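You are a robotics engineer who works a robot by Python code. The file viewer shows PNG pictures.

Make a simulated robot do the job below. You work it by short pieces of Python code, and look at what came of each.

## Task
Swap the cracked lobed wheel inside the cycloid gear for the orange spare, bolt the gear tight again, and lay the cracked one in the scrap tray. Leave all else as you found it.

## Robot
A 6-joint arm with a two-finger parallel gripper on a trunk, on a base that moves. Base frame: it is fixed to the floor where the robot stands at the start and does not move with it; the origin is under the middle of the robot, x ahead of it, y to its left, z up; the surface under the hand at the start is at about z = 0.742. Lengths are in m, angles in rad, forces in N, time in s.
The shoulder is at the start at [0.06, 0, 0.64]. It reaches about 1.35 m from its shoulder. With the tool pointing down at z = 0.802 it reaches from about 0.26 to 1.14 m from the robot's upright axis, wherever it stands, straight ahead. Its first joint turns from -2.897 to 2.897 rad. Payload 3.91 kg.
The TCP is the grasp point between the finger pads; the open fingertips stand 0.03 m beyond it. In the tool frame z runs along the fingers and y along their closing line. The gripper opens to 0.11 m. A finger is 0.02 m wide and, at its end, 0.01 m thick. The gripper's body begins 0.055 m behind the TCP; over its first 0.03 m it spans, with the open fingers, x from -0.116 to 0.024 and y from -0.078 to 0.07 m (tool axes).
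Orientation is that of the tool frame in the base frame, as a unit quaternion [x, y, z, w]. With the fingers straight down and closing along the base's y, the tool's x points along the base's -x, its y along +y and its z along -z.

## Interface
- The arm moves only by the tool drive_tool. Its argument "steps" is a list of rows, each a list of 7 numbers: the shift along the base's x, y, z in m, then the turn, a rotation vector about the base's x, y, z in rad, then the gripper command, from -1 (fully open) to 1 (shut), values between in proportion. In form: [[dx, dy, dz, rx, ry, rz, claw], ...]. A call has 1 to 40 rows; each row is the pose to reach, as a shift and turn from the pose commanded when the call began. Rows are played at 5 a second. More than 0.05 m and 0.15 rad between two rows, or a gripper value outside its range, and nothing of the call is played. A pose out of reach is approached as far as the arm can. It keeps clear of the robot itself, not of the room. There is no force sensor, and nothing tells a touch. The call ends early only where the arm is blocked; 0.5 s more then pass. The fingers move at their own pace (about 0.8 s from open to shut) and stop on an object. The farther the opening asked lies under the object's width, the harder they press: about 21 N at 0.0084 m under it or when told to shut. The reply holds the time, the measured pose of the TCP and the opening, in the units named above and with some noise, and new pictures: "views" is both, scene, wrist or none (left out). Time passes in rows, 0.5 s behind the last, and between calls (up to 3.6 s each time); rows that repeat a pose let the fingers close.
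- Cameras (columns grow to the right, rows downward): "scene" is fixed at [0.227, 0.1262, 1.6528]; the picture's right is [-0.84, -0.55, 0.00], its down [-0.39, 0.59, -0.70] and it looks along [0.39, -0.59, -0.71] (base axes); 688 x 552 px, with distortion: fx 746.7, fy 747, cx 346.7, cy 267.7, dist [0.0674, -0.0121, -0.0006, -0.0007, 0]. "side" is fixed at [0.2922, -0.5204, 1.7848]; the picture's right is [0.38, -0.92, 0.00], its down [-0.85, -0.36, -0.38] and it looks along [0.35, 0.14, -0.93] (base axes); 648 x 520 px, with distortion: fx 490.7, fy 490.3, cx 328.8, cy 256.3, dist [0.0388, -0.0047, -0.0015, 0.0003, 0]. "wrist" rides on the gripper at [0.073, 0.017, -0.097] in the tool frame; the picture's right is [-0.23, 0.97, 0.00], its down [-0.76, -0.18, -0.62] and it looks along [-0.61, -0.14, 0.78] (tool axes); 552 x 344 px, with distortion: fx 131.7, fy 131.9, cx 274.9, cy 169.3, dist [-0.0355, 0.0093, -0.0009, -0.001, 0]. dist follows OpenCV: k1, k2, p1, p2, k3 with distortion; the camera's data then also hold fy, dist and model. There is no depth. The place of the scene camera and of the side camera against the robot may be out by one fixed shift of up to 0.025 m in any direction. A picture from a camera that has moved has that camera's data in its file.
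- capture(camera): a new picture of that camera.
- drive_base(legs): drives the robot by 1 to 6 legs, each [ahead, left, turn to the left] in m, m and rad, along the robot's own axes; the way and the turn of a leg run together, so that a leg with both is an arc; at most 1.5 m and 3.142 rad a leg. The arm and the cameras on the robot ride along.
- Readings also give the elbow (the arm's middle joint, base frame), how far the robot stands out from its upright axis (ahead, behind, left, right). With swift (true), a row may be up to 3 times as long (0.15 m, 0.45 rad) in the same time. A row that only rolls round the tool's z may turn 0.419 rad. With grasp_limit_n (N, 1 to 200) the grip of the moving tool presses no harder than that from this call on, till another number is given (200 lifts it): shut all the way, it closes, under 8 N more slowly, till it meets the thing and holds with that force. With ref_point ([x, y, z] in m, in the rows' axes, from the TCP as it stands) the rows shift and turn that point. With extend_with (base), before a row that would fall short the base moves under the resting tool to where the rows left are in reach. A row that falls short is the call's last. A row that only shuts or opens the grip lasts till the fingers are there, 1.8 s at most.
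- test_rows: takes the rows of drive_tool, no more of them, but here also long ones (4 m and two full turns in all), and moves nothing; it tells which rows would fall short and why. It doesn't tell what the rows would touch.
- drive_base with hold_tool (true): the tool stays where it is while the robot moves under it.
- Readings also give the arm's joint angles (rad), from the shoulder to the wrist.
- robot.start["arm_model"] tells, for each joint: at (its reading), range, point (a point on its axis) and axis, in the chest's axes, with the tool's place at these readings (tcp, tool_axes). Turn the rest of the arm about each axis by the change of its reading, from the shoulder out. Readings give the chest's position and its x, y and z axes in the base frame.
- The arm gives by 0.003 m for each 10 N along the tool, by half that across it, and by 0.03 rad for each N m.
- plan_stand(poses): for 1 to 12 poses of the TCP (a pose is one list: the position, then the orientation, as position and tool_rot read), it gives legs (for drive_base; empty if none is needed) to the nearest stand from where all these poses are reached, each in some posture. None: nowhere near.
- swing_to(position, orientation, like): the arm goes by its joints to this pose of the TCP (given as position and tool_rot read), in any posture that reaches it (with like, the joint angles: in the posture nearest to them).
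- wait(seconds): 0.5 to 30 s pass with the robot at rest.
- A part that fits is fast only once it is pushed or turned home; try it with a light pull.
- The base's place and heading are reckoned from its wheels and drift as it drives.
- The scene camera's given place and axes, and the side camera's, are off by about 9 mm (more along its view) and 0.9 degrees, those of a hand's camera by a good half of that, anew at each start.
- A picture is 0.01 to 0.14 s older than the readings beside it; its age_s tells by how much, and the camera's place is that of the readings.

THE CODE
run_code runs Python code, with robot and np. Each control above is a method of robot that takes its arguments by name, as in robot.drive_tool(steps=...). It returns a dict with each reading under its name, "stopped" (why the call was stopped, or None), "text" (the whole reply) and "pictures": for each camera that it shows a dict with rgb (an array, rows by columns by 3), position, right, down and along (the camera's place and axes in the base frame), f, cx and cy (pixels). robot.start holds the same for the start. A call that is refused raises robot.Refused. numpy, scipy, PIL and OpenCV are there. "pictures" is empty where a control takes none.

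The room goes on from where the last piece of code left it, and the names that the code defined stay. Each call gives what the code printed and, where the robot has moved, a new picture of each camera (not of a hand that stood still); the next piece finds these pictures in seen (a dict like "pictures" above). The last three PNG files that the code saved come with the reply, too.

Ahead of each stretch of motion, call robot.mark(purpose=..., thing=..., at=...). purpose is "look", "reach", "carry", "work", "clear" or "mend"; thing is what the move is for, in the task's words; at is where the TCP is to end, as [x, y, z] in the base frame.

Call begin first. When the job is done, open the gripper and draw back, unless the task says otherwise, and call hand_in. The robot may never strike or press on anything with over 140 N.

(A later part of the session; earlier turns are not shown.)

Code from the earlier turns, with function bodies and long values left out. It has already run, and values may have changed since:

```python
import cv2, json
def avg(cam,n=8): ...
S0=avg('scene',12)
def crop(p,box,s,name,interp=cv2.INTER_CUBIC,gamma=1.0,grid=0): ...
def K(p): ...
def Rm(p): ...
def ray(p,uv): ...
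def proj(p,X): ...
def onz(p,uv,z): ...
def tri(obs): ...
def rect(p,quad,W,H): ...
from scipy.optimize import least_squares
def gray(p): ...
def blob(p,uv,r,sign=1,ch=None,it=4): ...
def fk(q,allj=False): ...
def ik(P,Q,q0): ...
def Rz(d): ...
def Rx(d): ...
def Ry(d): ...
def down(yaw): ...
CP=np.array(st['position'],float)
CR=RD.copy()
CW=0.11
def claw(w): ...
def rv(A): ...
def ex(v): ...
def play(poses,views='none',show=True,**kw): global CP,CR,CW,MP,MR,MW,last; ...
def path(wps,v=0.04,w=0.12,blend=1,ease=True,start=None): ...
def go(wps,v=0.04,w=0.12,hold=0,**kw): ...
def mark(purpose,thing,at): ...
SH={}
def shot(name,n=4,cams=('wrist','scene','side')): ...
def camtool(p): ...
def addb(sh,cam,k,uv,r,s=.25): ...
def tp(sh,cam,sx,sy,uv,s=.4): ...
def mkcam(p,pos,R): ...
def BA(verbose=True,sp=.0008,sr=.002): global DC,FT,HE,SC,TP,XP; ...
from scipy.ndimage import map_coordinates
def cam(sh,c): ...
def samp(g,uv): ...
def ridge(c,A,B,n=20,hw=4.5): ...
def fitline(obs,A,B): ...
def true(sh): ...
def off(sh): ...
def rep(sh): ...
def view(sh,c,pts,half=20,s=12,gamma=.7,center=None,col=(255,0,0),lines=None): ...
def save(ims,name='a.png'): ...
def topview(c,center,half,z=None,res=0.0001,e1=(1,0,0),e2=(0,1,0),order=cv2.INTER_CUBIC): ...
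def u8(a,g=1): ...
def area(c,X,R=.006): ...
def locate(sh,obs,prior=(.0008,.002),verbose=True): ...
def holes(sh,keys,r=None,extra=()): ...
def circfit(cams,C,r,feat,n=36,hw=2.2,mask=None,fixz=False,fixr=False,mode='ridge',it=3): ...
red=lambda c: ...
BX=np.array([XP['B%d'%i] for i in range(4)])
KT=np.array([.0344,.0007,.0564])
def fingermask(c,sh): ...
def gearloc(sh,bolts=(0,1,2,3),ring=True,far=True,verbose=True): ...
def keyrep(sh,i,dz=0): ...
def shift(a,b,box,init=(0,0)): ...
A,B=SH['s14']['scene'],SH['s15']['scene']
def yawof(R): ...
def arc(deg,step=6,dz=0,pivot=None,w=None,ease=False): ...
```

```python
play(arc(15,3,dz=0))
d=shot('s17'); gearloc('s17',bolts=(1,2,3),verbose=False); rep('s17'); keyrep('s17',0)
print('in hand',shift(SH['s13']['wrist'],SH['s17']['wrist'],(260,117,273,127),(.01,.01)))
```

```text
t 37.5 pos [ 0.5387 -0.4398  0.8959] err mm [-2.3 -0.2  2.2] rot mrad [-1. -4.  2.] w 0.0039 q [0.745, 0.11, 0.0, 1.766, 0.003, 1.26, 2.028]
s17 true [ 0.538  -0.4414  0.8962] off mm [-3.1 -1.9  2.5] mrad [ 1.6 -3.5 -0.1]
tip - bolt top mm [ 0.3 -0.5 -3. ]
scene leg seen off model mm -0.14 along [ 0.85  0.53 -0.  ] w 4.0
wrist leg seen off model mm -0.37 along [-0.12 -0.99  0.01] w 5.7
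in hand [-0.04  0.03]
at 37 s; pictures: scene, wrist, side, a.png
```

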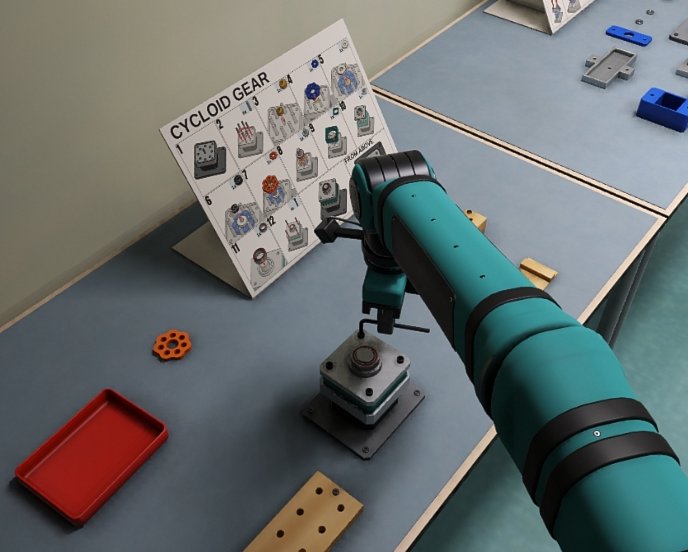

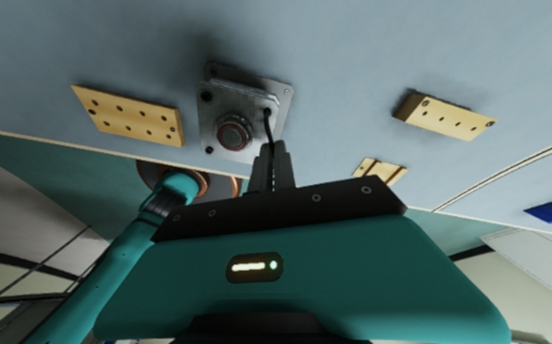

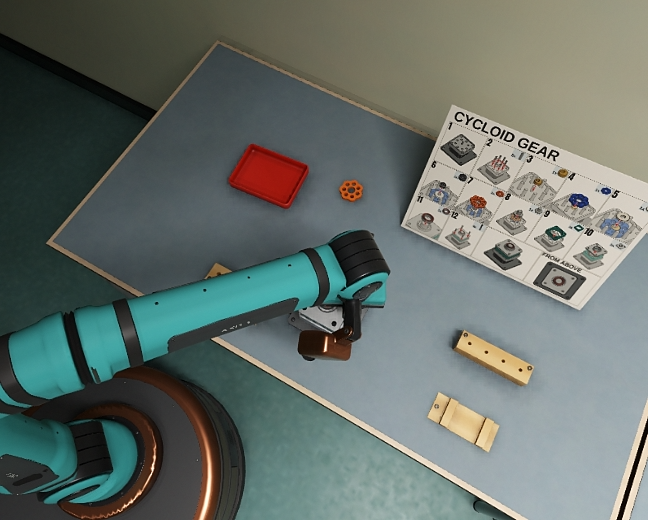

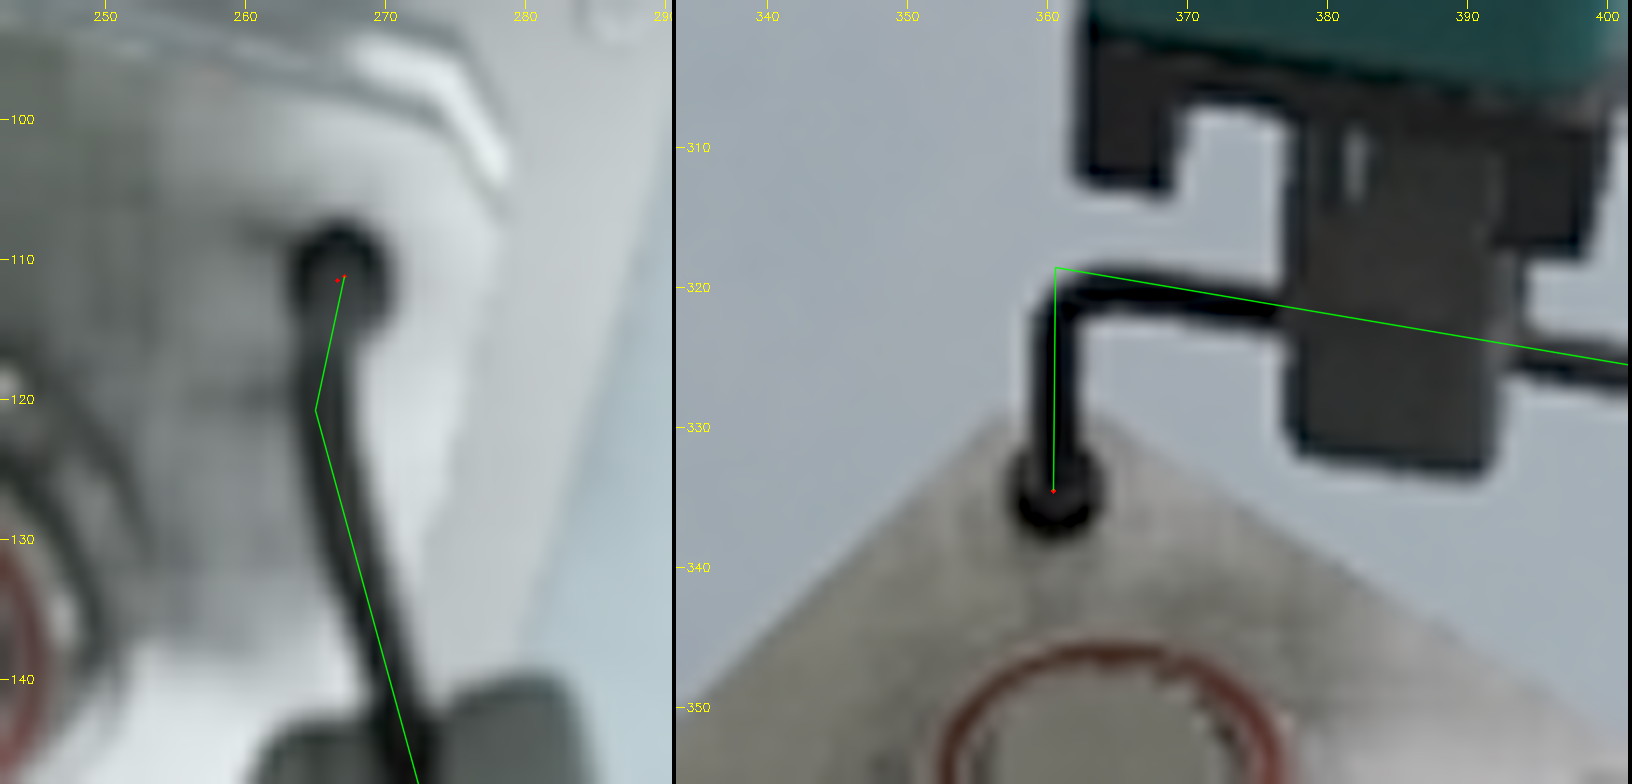

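```python
play(arc(20,4,dz=0))
d=shot('s18'); gearloc('s18',bolts=(1,2,3),verbose=False); rep('s18'); keyrep('s18',0)
print('in hand',shift(SH['s13']['wrist'],SH['s18']['wrist'],(260,117,273,127),(.01,.01)))
```

```text
t 38.9 pos [ 0.5452 -0.45    0.8968] err mm [-1.8 -0.   3.1] rot mrad [ 2.  1. -2.] w 0.0039 q [0.749, 0.129, 0.0, 1.742, 0.002, 1.267, 1.679]
s18 true [ 0.5437 -0.4515  0.8961] off mm [-3.3 -1.5  2.4] mrad [ 3.9 -0.2 -3.6]
tip - bolt top mm [-0.  -0.1 -3.1]
scene leg seen off model mm -0.04 along [0.85 0.53 0.  ] w 4.1
wrist leg seen off model mm 0.1 along [ 0.22 -0.98  0.01] w 5.3
in hand [0.11 0.46]
at 39 s; pictures: scene, wrist, side, a.png
```

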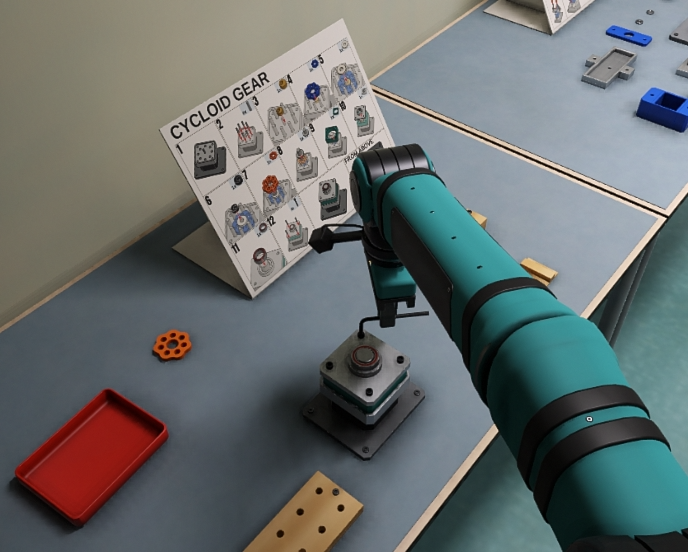

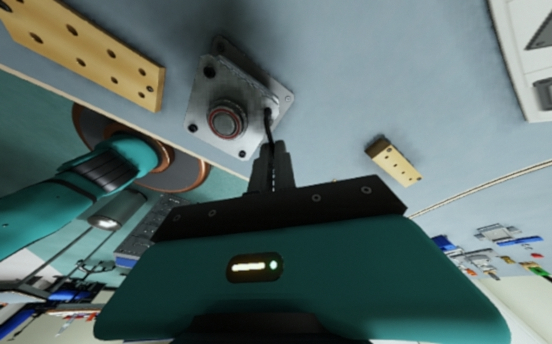

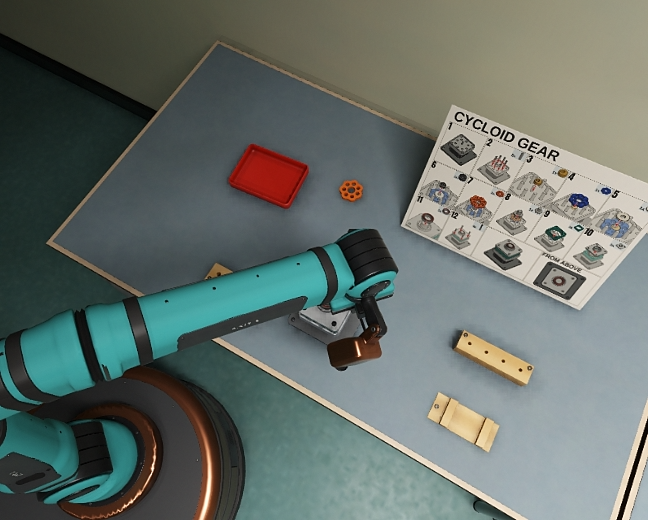

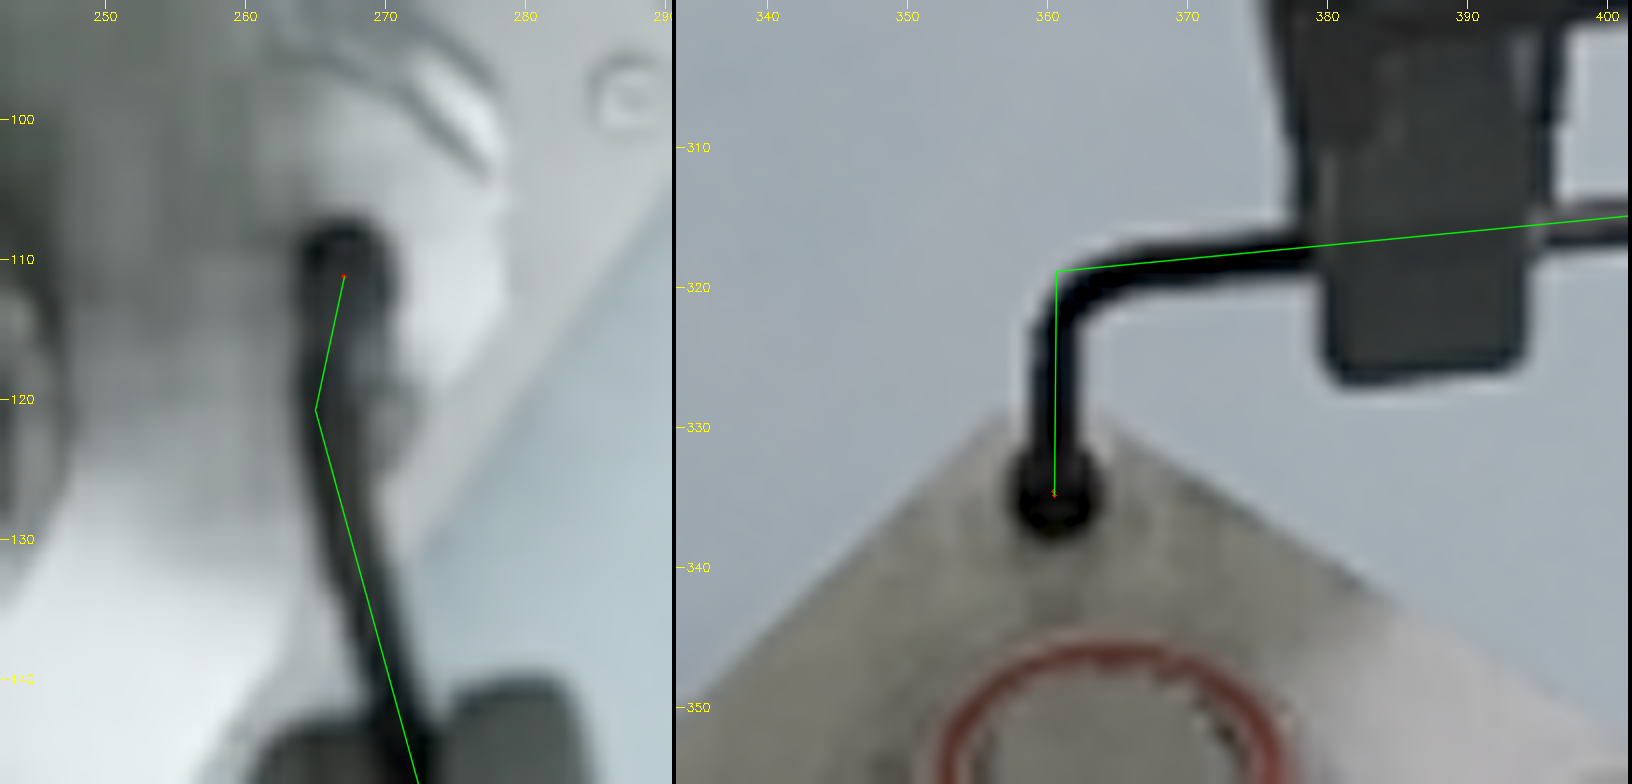

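```python
go([(CP+[0,0,-.0018],None,None,.002)])
d=shot('s19'); gearloc('s19',bolts=(1,2,3),verbose=False); rep('s19'); keyrep('s19',0)
A,B=SH['s18']['scene'],SH['s19']['scene']
print('finger',shift(A,B,(376,321,398,331),(0.01,.5)),'bend',shift(A,B,(355,314,374,328),(0.01,.5)),'long',shift(A,B,(400,307,432,320),(0.01,.5)))
```

```text
t 39.4 pos [ 0.5442 -0.4499  0.8957] err mm [-2.8  0.1  3.8] rot mrad [ 1. -4. -4.] w 0.0039 q [0.75, 0.127, 0.0, 1.745, 0.005, 1.264, 1.677]
s19 true [ 0.5431 -0.4513  0.8961] off mm [-3.8 -1.4  4.2] mrad [ 3.9 -4.5 -5.5]
tip - bolt top mm [-0.3  0.  -3.1]
scene leg seen off model mm 0.1 along [0.85 0.53 0.  ] w 4.0
wrist leg seen off model mm -0.15 along [ 0.22 -0.98  0.01] w 5.6
finger [0.11 0.33] bend [0.09 0.23] long [0.04 0.49]
at 39 s; pictures: scene, wrist, side, a.png
```

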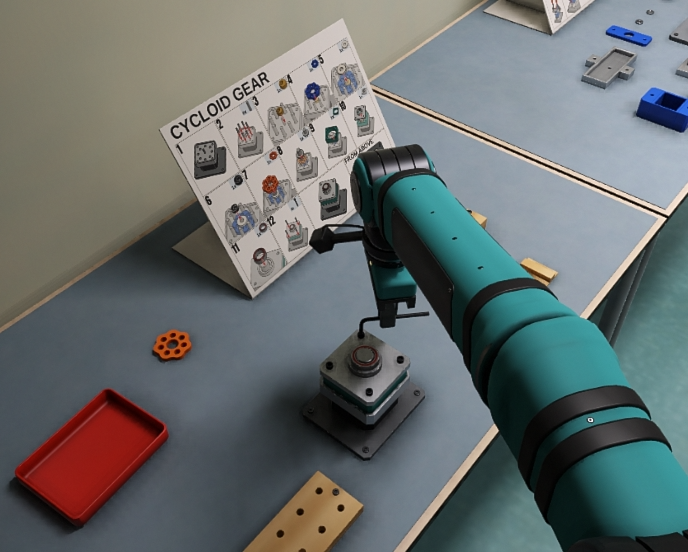

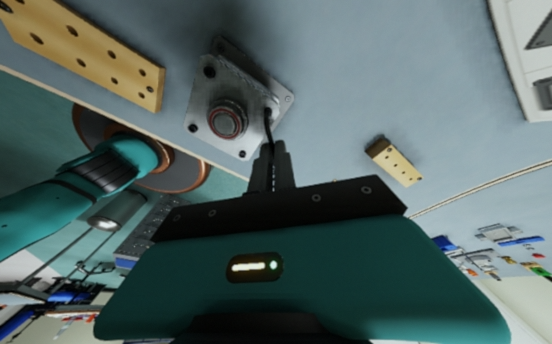

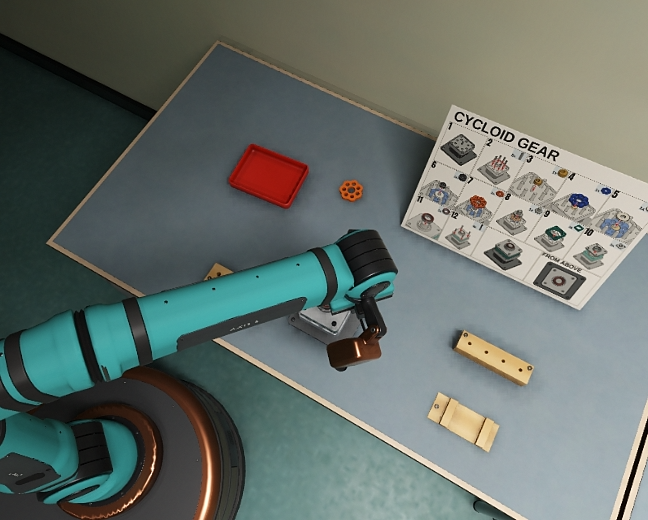

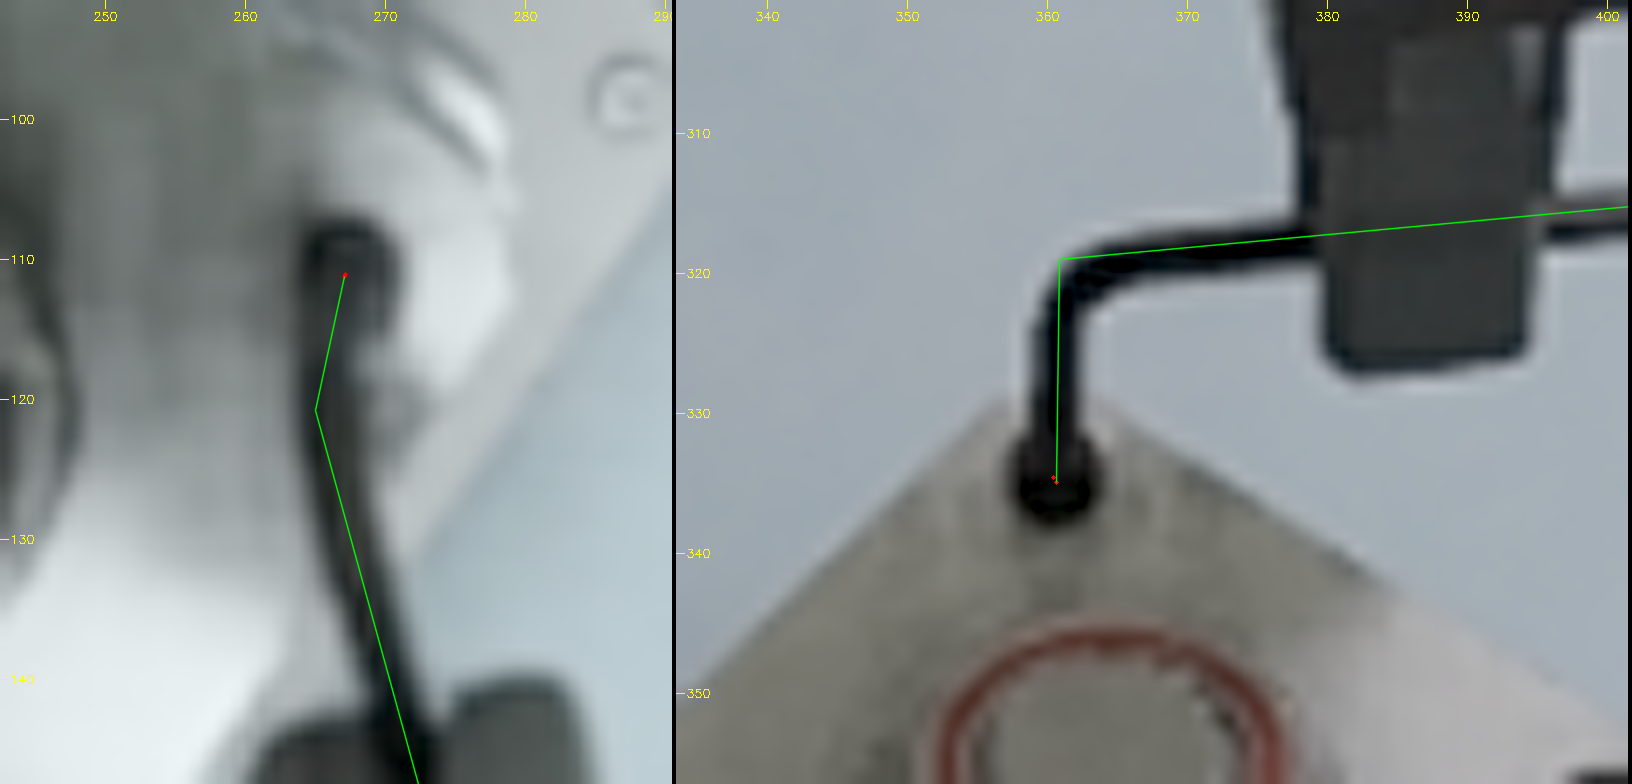

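```python
play(arc(16,4,dz=.0006))
d=shot('s20'); gearloc('s20',bolts=(1,2,3),verbose=False); rep('s20'); keyrep('s20',0)
print('bolt',shift(SH['s13']['scene'],SH['s20']['scene'],(355,333,367,341),(.01,.01)))
```

```text
t 40.7 pos [ 0.551  -0.4567  0.896 ] err mm [-3.1 -0.3  3.5] rot mrad [-4. -2. -3.] w 0.0039 q [0.749, 0.141, 0.0, 1.726, 0.0, 1.265, 1.401]
s20 true [ 0.55   -0.4577  0.8959] off mm [-4.1 -1.3  3.4] mrad [ 1.1 -2.2 -6.6]
tip - bolt top mm [-0.6 -0.1 -3.4]
scene leg seen off model mm 0.07 along [0.85 0.53 0.  ] w 3.4
wrist leg seen off model mm 0.08 along [ 0.48 -0.88  0.01] w 5.1
bolt [0.29 0.12]
at 41 s; pictures: scene, wrist, side, a.png
```

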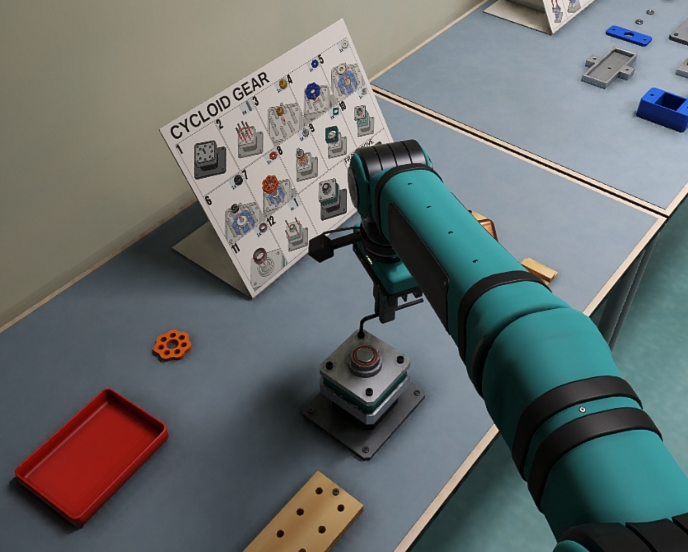

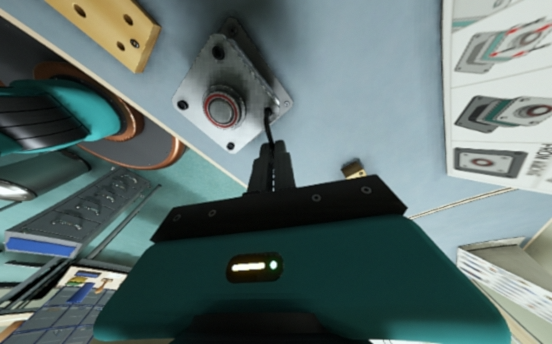

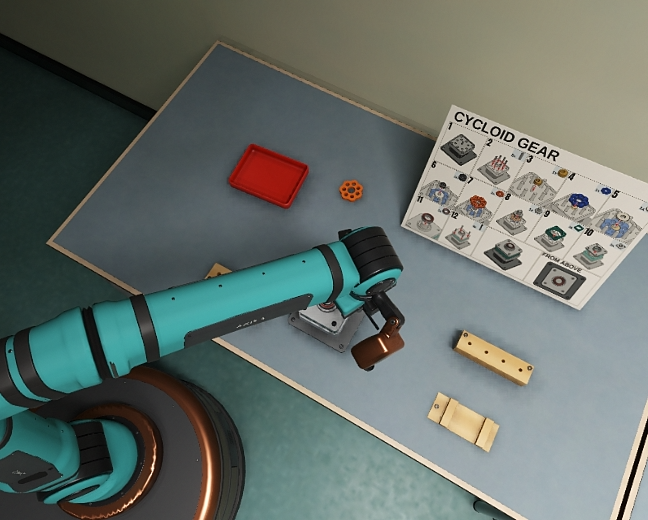

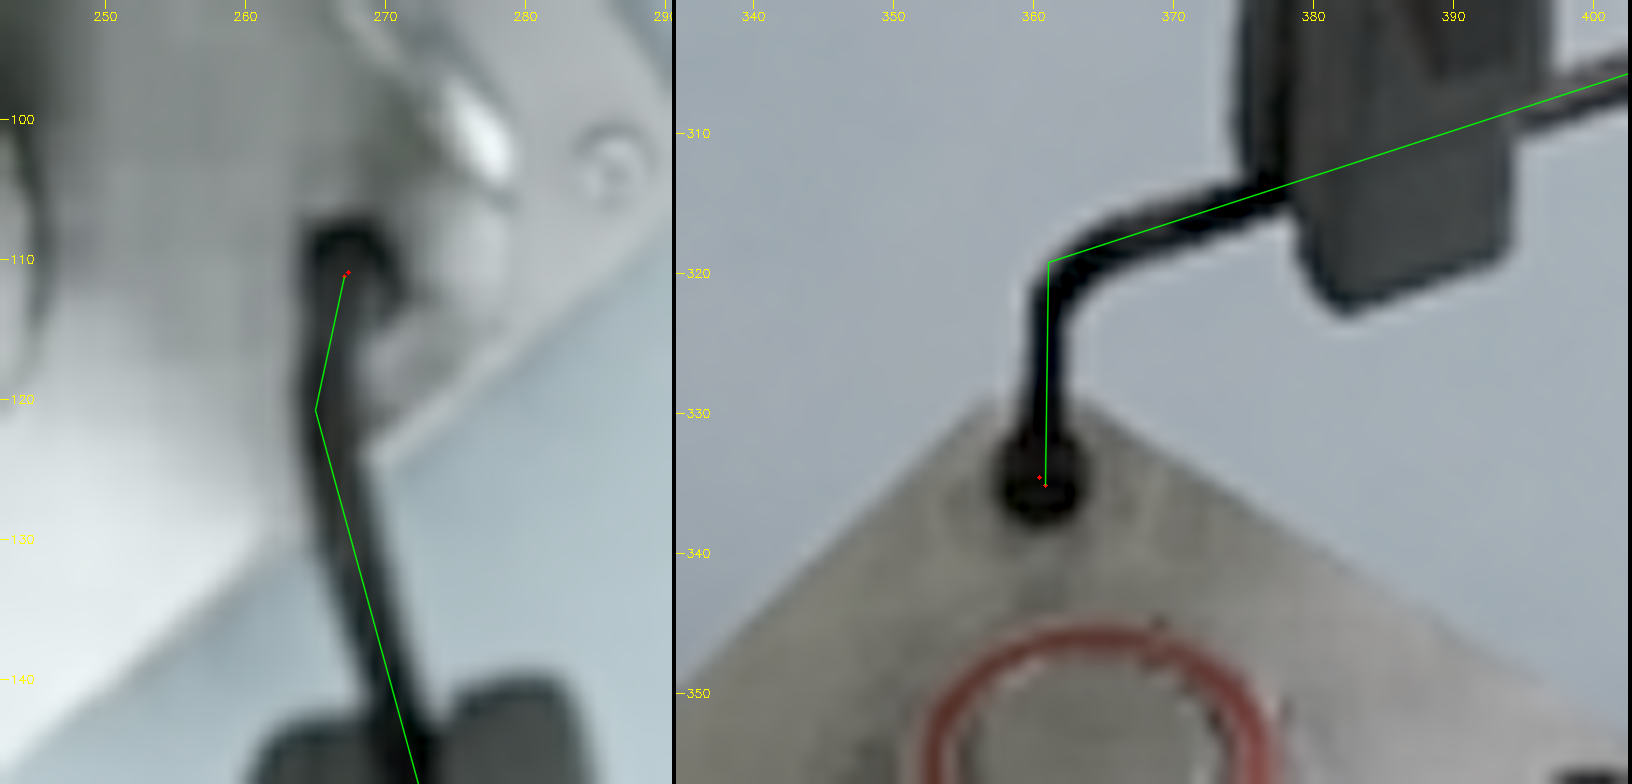

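```python
play(arc(30,5,dz=.0002))
d=shot('s21'); gearloc('s21',bolts=(1,2,3),verbose=False); rep('s21'); keyrep('s21',0)
print('bolt',shift(SH['s13']['scene'],SH['s21']['scene'],(355,333,367,341),(.01,.01)))
```

```text
t 42.4 pos [ 0.5692 -0.4628  0.8952] err mm [-1.7 -0.6  2.5] rot mrad [ 3.  3. -1.] w 0.0039 q [0.74, 0.175, 0.0, 1.686, 0.002, 1.283, 0.883]
s21 true [ 0.5673 -0.4642  0.8948] off mm [-3.6 -2.   2.1] mrad [ 4.5  6.3 -1.4]
tip - bolt top mm [-0.7 -0.4 -4.4]
scene leg seen off model mm 0.56 along [0.85 0.53 0.  ] w 4.0
wrist leg seen off model mm 0.35 along [ 0.86 -0.52  0.  ] w 5.5
bolt [-0.17 -0.04]
at 42 s; pictures: scene, wrist, side, a.png
```

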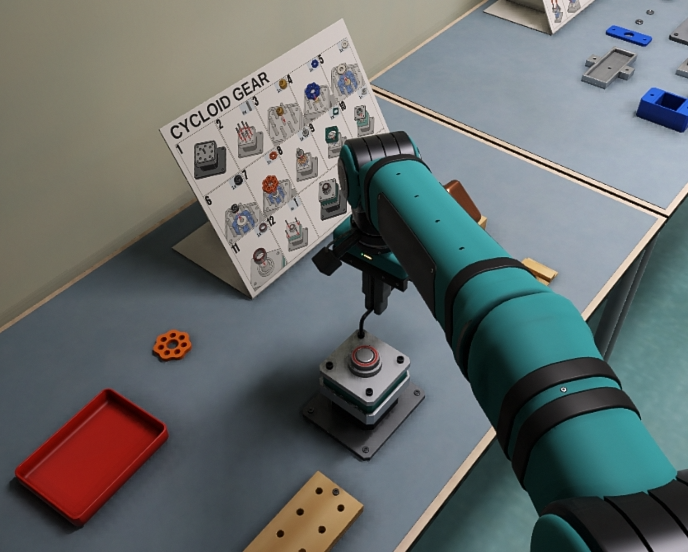

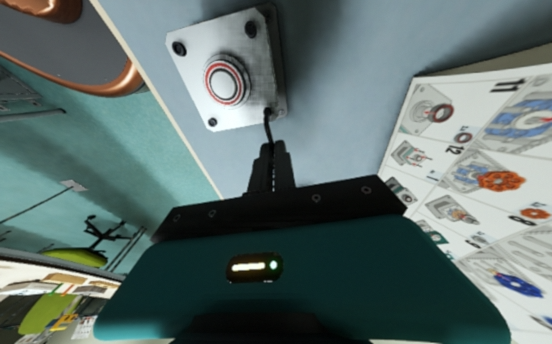

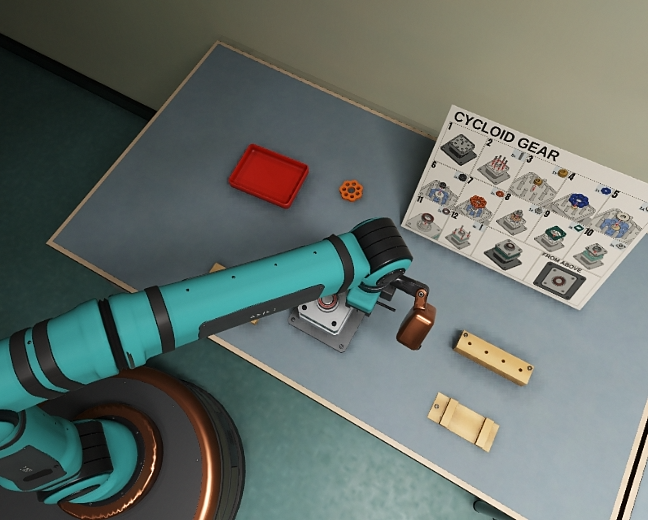

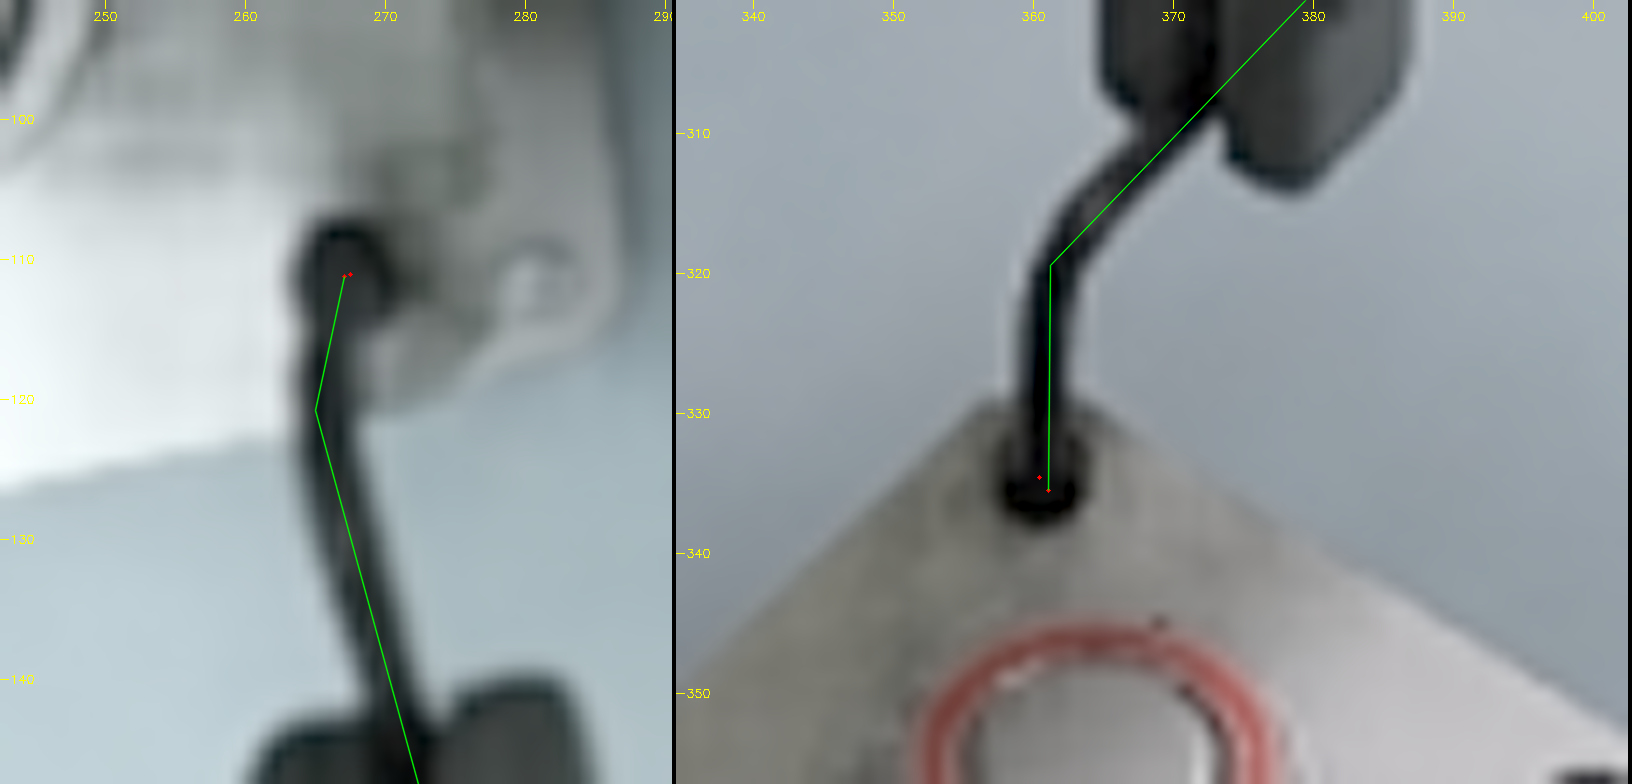

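```python
play(arc(105,7.5,dz=.0005))
d=shot('s22',8); gearloc('s22',bolts=(1,2,3),verbose=False); rep('s22'); keyrep('s22',0)
```

```text
t 45.6 pos [ 0.6042 -0.4227  0.8969] err mm [-3.  -1.2  3.7] rot mrad [ 7. -5.  3.] w 0.0039 q [0.663, 0.173, 0.0, 1.686, 0.009, 1.279, -0.876]
s22 true [ 0.6038 -0.4239  0.8965] off mm [-3.4 -2.5  3.3] mrad [ 8.  -4.7  0.9]
tip - bolt top mm [ 0.  -0.8 -3.1]
scene leg seen off model mm 0.69 along [0.86 0.52 0.01] w 3.9
wrist leg seen off model mm 0.29 along [0.27 0.96 0.02] w 5.2
at 46 s; pictures: scene, wrist, side, a.png
```

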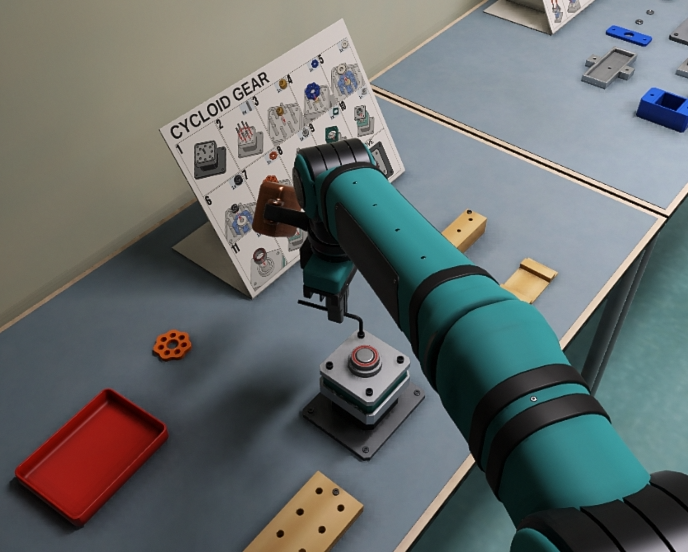

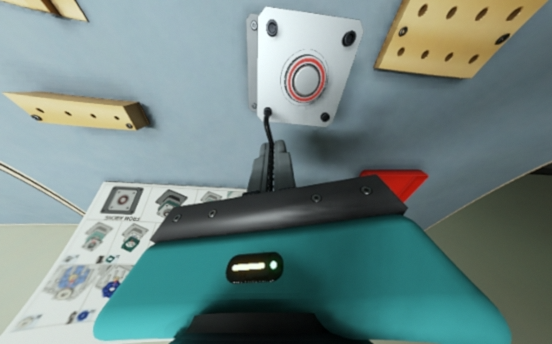

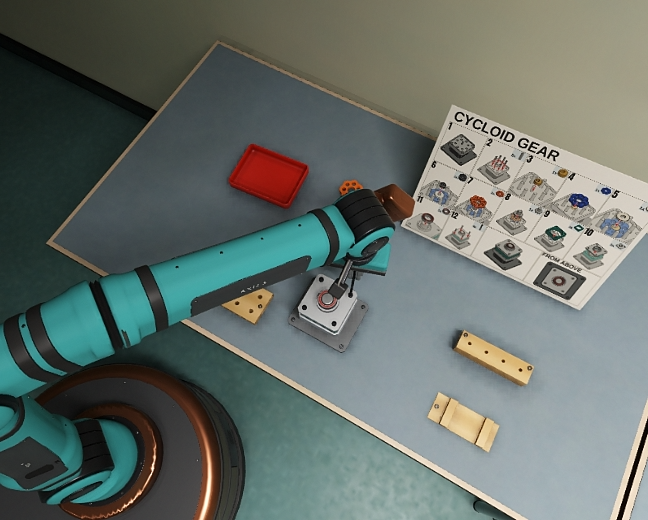

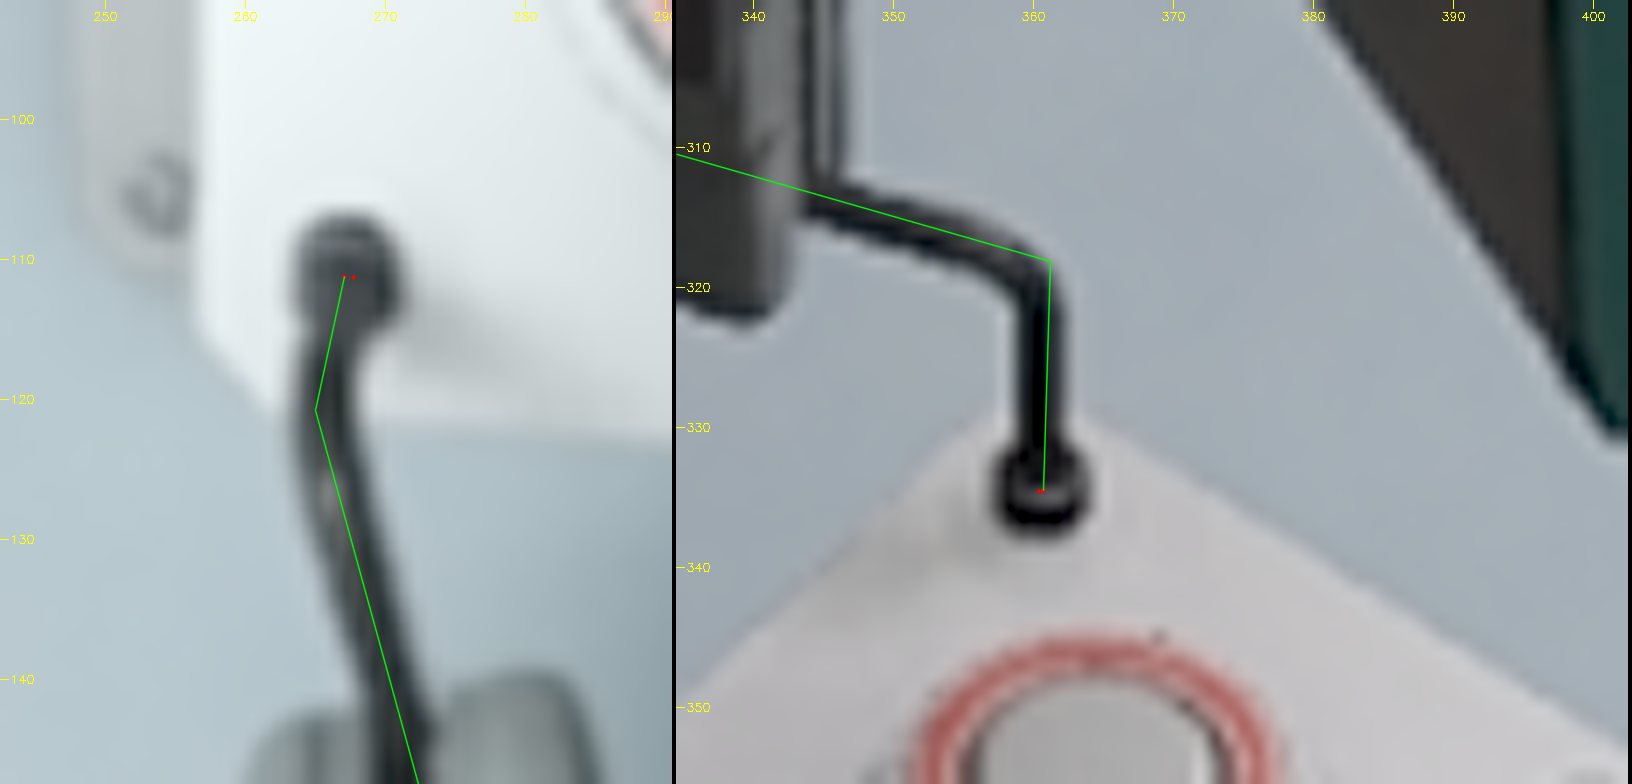

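```python
for k in ('s0','s12','s13','s21','s22'):
    g=gray(SH[k]['scene']); print(k,g[330:341,360:362].mean(1).round(0))
print(shift(S0,SH['s22']['scene'],(355,333,367,341),(.01,.01)),'other',shift(S0,SH['s22']['scene'],(394,354,406,366),(.01,.01)),shift(S0,SH['s22']['scene'],(323,359,335,371),(.01,.01)))
save([crop(SH[k]['scene'],(351,325,371,345),22,None,gamma=.55,grid=5) for k in ('s0','s13','s22')])
```

```text
s0 [165.  42.   3.   8.  19.  36.  22.   1.  39. 128. 154.]
s12 [144.  35.   1.   4.  11.  31.  20.   0.  28.  99. 123.]
s13 [  3.   2.   3.   3.  12.  19.  10.   0.  27.  95. 118.]
s21 [ 2.  3.  3.  2.  3.  1.  2.  0. 13. 51. 69.]
s22 [  3.   2.   4.   4.   8.  38.   5.   7.  62. 134. 143.]
[-0.16 -0.1 ] other [-0.   -0.01] [-0.05  0.09]
at 46 s; pictures: a.png
```

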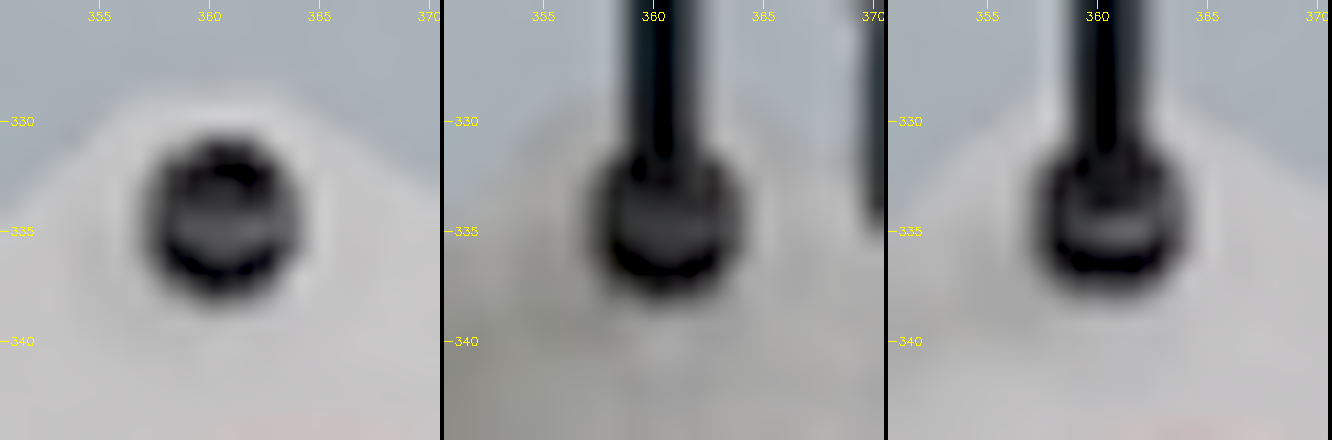

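```python
play(arc(96,8,dz=.0007))
d=shot('s23',4); gearloc('s23',bolts=(1,2,3),verbose=False); rep('s23'); keyrep('s23',0)
print(shift(S0,SH['s23']['scene'],(355,333,367,341),(.01,.01)))
```

```text
t 48.6 pos [ 0.5603 -0.396   0.8967] err mm [-3.1 -1.   2.8] rot mrad [3. 0. 4.] w 0.0039 q [0.67, 0.091, 0.0, 1.789, 0.003, 1.258, -2.56]
s23 true [ 0.5599 -0.3965  0.8958] off mm [-3.5 -1.5  1.9] mrad [ 1.3 -0.6  1.8]
tip - bolt top mm [-0.3 -0.1 -3.6]
scene leg seen off model mm -1.42 along [ 0.84  0.54 -0.01] w 5.5
wrist leg seen off model mm -0.1 along [-0.99  0.17  0.01] w 5.4
[0.16 0.26]
at 49 s; pictures: scene, wrist, side, a.png
```

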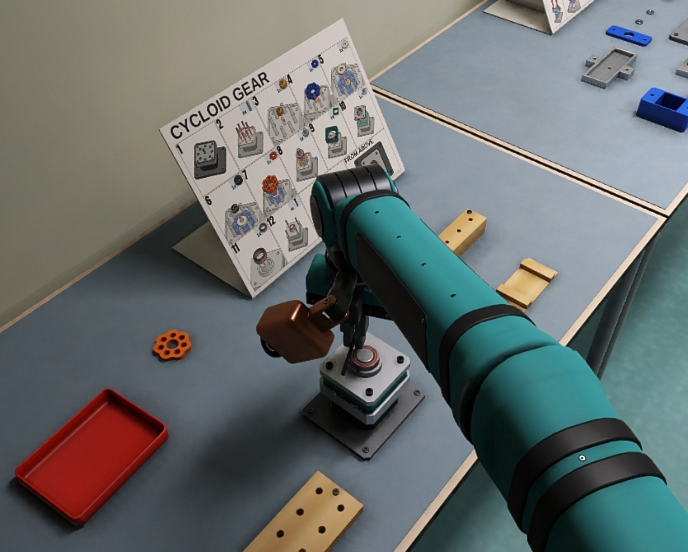

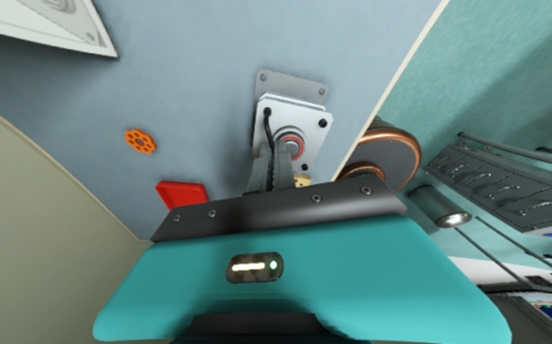

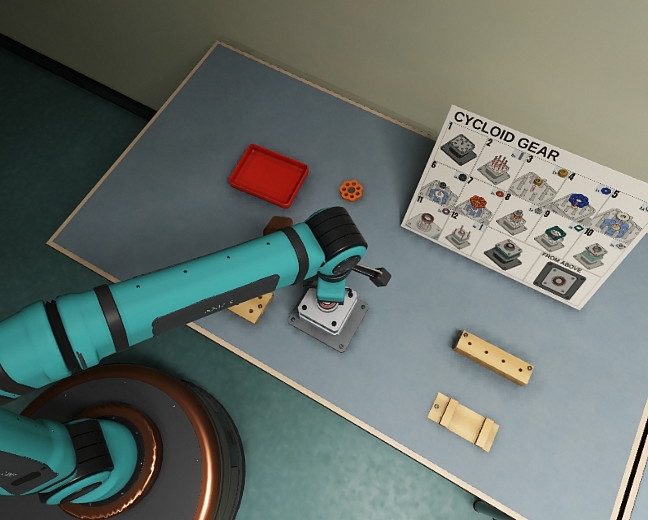

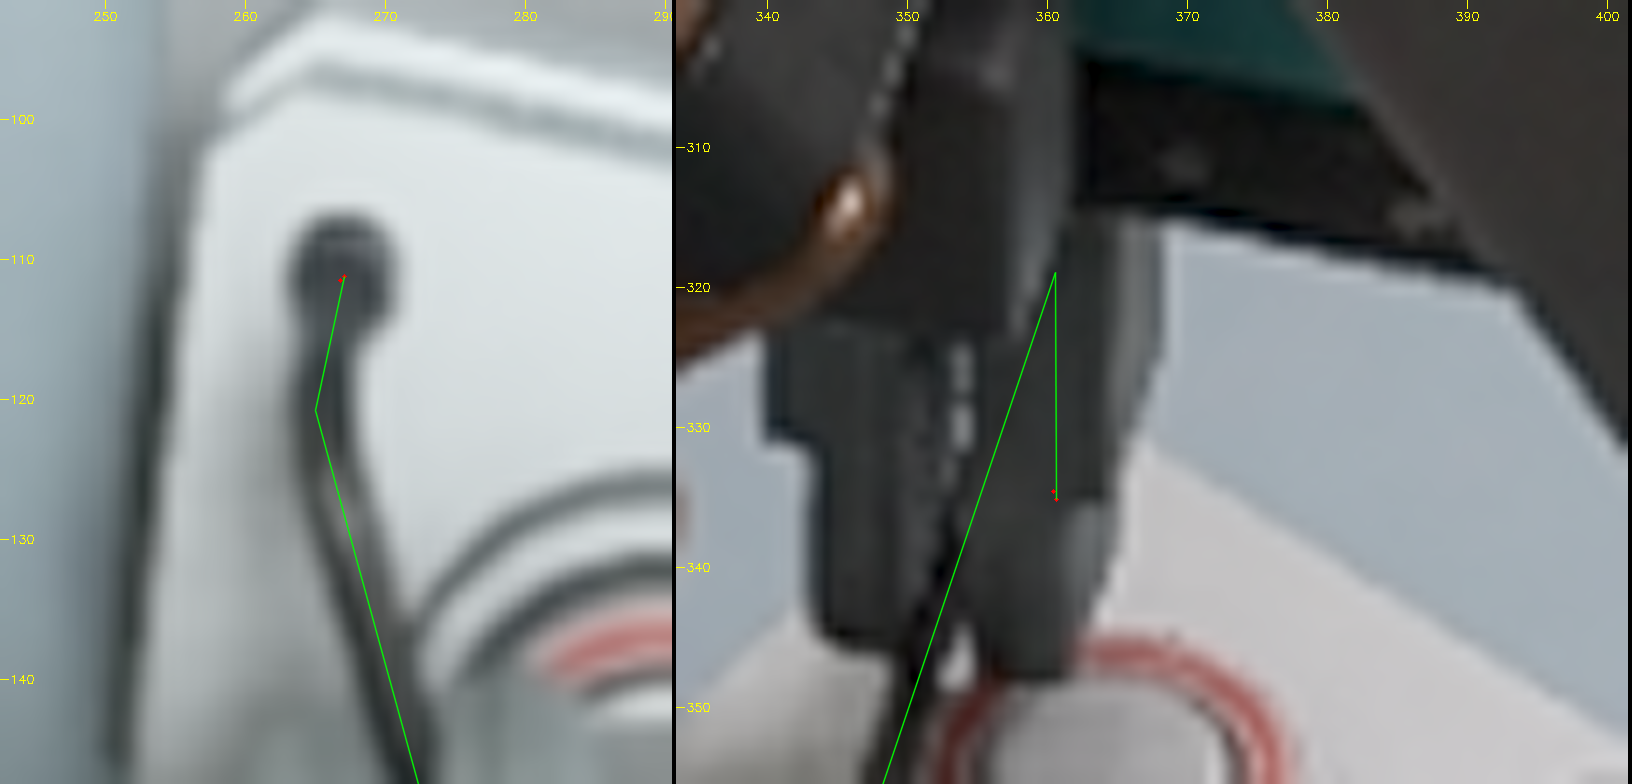

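```python
print('cmd tip',CP+CR@KT, CP+CR@KT-BX[0])
def tipmove(T,yaw,lift=.012,step=8.4,tipz=None):
    """lift the key tip, travel to commanded tip position T while turning to yaw (unwrapped), and come down"""
    global YAW
    T0=CP+CR@KT; T=np.array(T); n=max(int(np.ceil(abs(yaw-YAW)/step))+1,int(np.ceil(np.linalg.norm(T-T0)/.02))+3,6); out=[]
    ztop=max(T0[2],T[2])+lift if tipz is None else tipz
    for z in (.003,.008): out.append((CP+[0,0,z],CR,CW))
    inc=np.ones(n); inc[0]=inc[-1]=.5; ts=np.cumsum(inc)/inc.sum()
    for t in ts:
        s=t*t*(3-2*t); R=down(YAW+(yaw-YAW)*t); p=T0+(T-T0)*s; h=min(1,np.sin(np.pi*t)*3); base=T0[2]+.008+(T[2]+.004-T0[2]-.008)*t
        p[2]=base+(ztop-base)*h; out.append((p-R@KT,R,CW))
    out.append((T-down(yaw)@KT,down(yaw),CW)); YAW=yaw
    return out
YAW=108.; print(yawof(CR))
COFF=np.array([.0032,.0014,-.0021])
T=BX[1]+[0,0,.0025+.0025]+COFF
mark('carry','hex key',T-down(-66)@KT)
play(tipmove(T,-66,tipz=.853))
d=shot('s24',6); gearloc('s24',bolts=(2,3),verbose=True); rep('s24'); keyrep('s24',1)
print('B0 rise px',shift(S0,SH['s24']['scene'],(354,328,367,341),(.01,.01)))
```

```text
cmd tip [ 0.5734 -0.4279  0.8375] [ 0.0032  0.0013 -0.0029]
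108.0
t 54.4 pos [ 0.5182 -0.4532  0.9032] err mm [-1.8 -1.   3.5] rot mrad [ 2.  3. -0.] w 0.0039 q [0.782, 0.099, 0.0, 1.768, 0.002, 1.274, 0.37]
['B2', 'B3', 'RING']
locate [-0.9 -0.9  0.4 -0.2  0.2  2.3] res [[-0.6, 0.1], [0.1, -0.1], [0.1, 0.0]]
s24 true [ 0.5164 -0.4538  0.9023] off mm [-3.6 -1.7  2.6] mrad [ 3.5  0.9 -0.6]
tip - bolt top mm [-0.4 -0.   3.1]
scene leg seen off model mm 0.31 along [0.9  0.45 0.01] w 4.0
wrist leg seen off model mm 0.1 along [ 1.   -0.07  0.01] w 4.9
B0 rise px [-0.01  0.16]
at 54 s; pictures: scene, wrist, side, a.png
```

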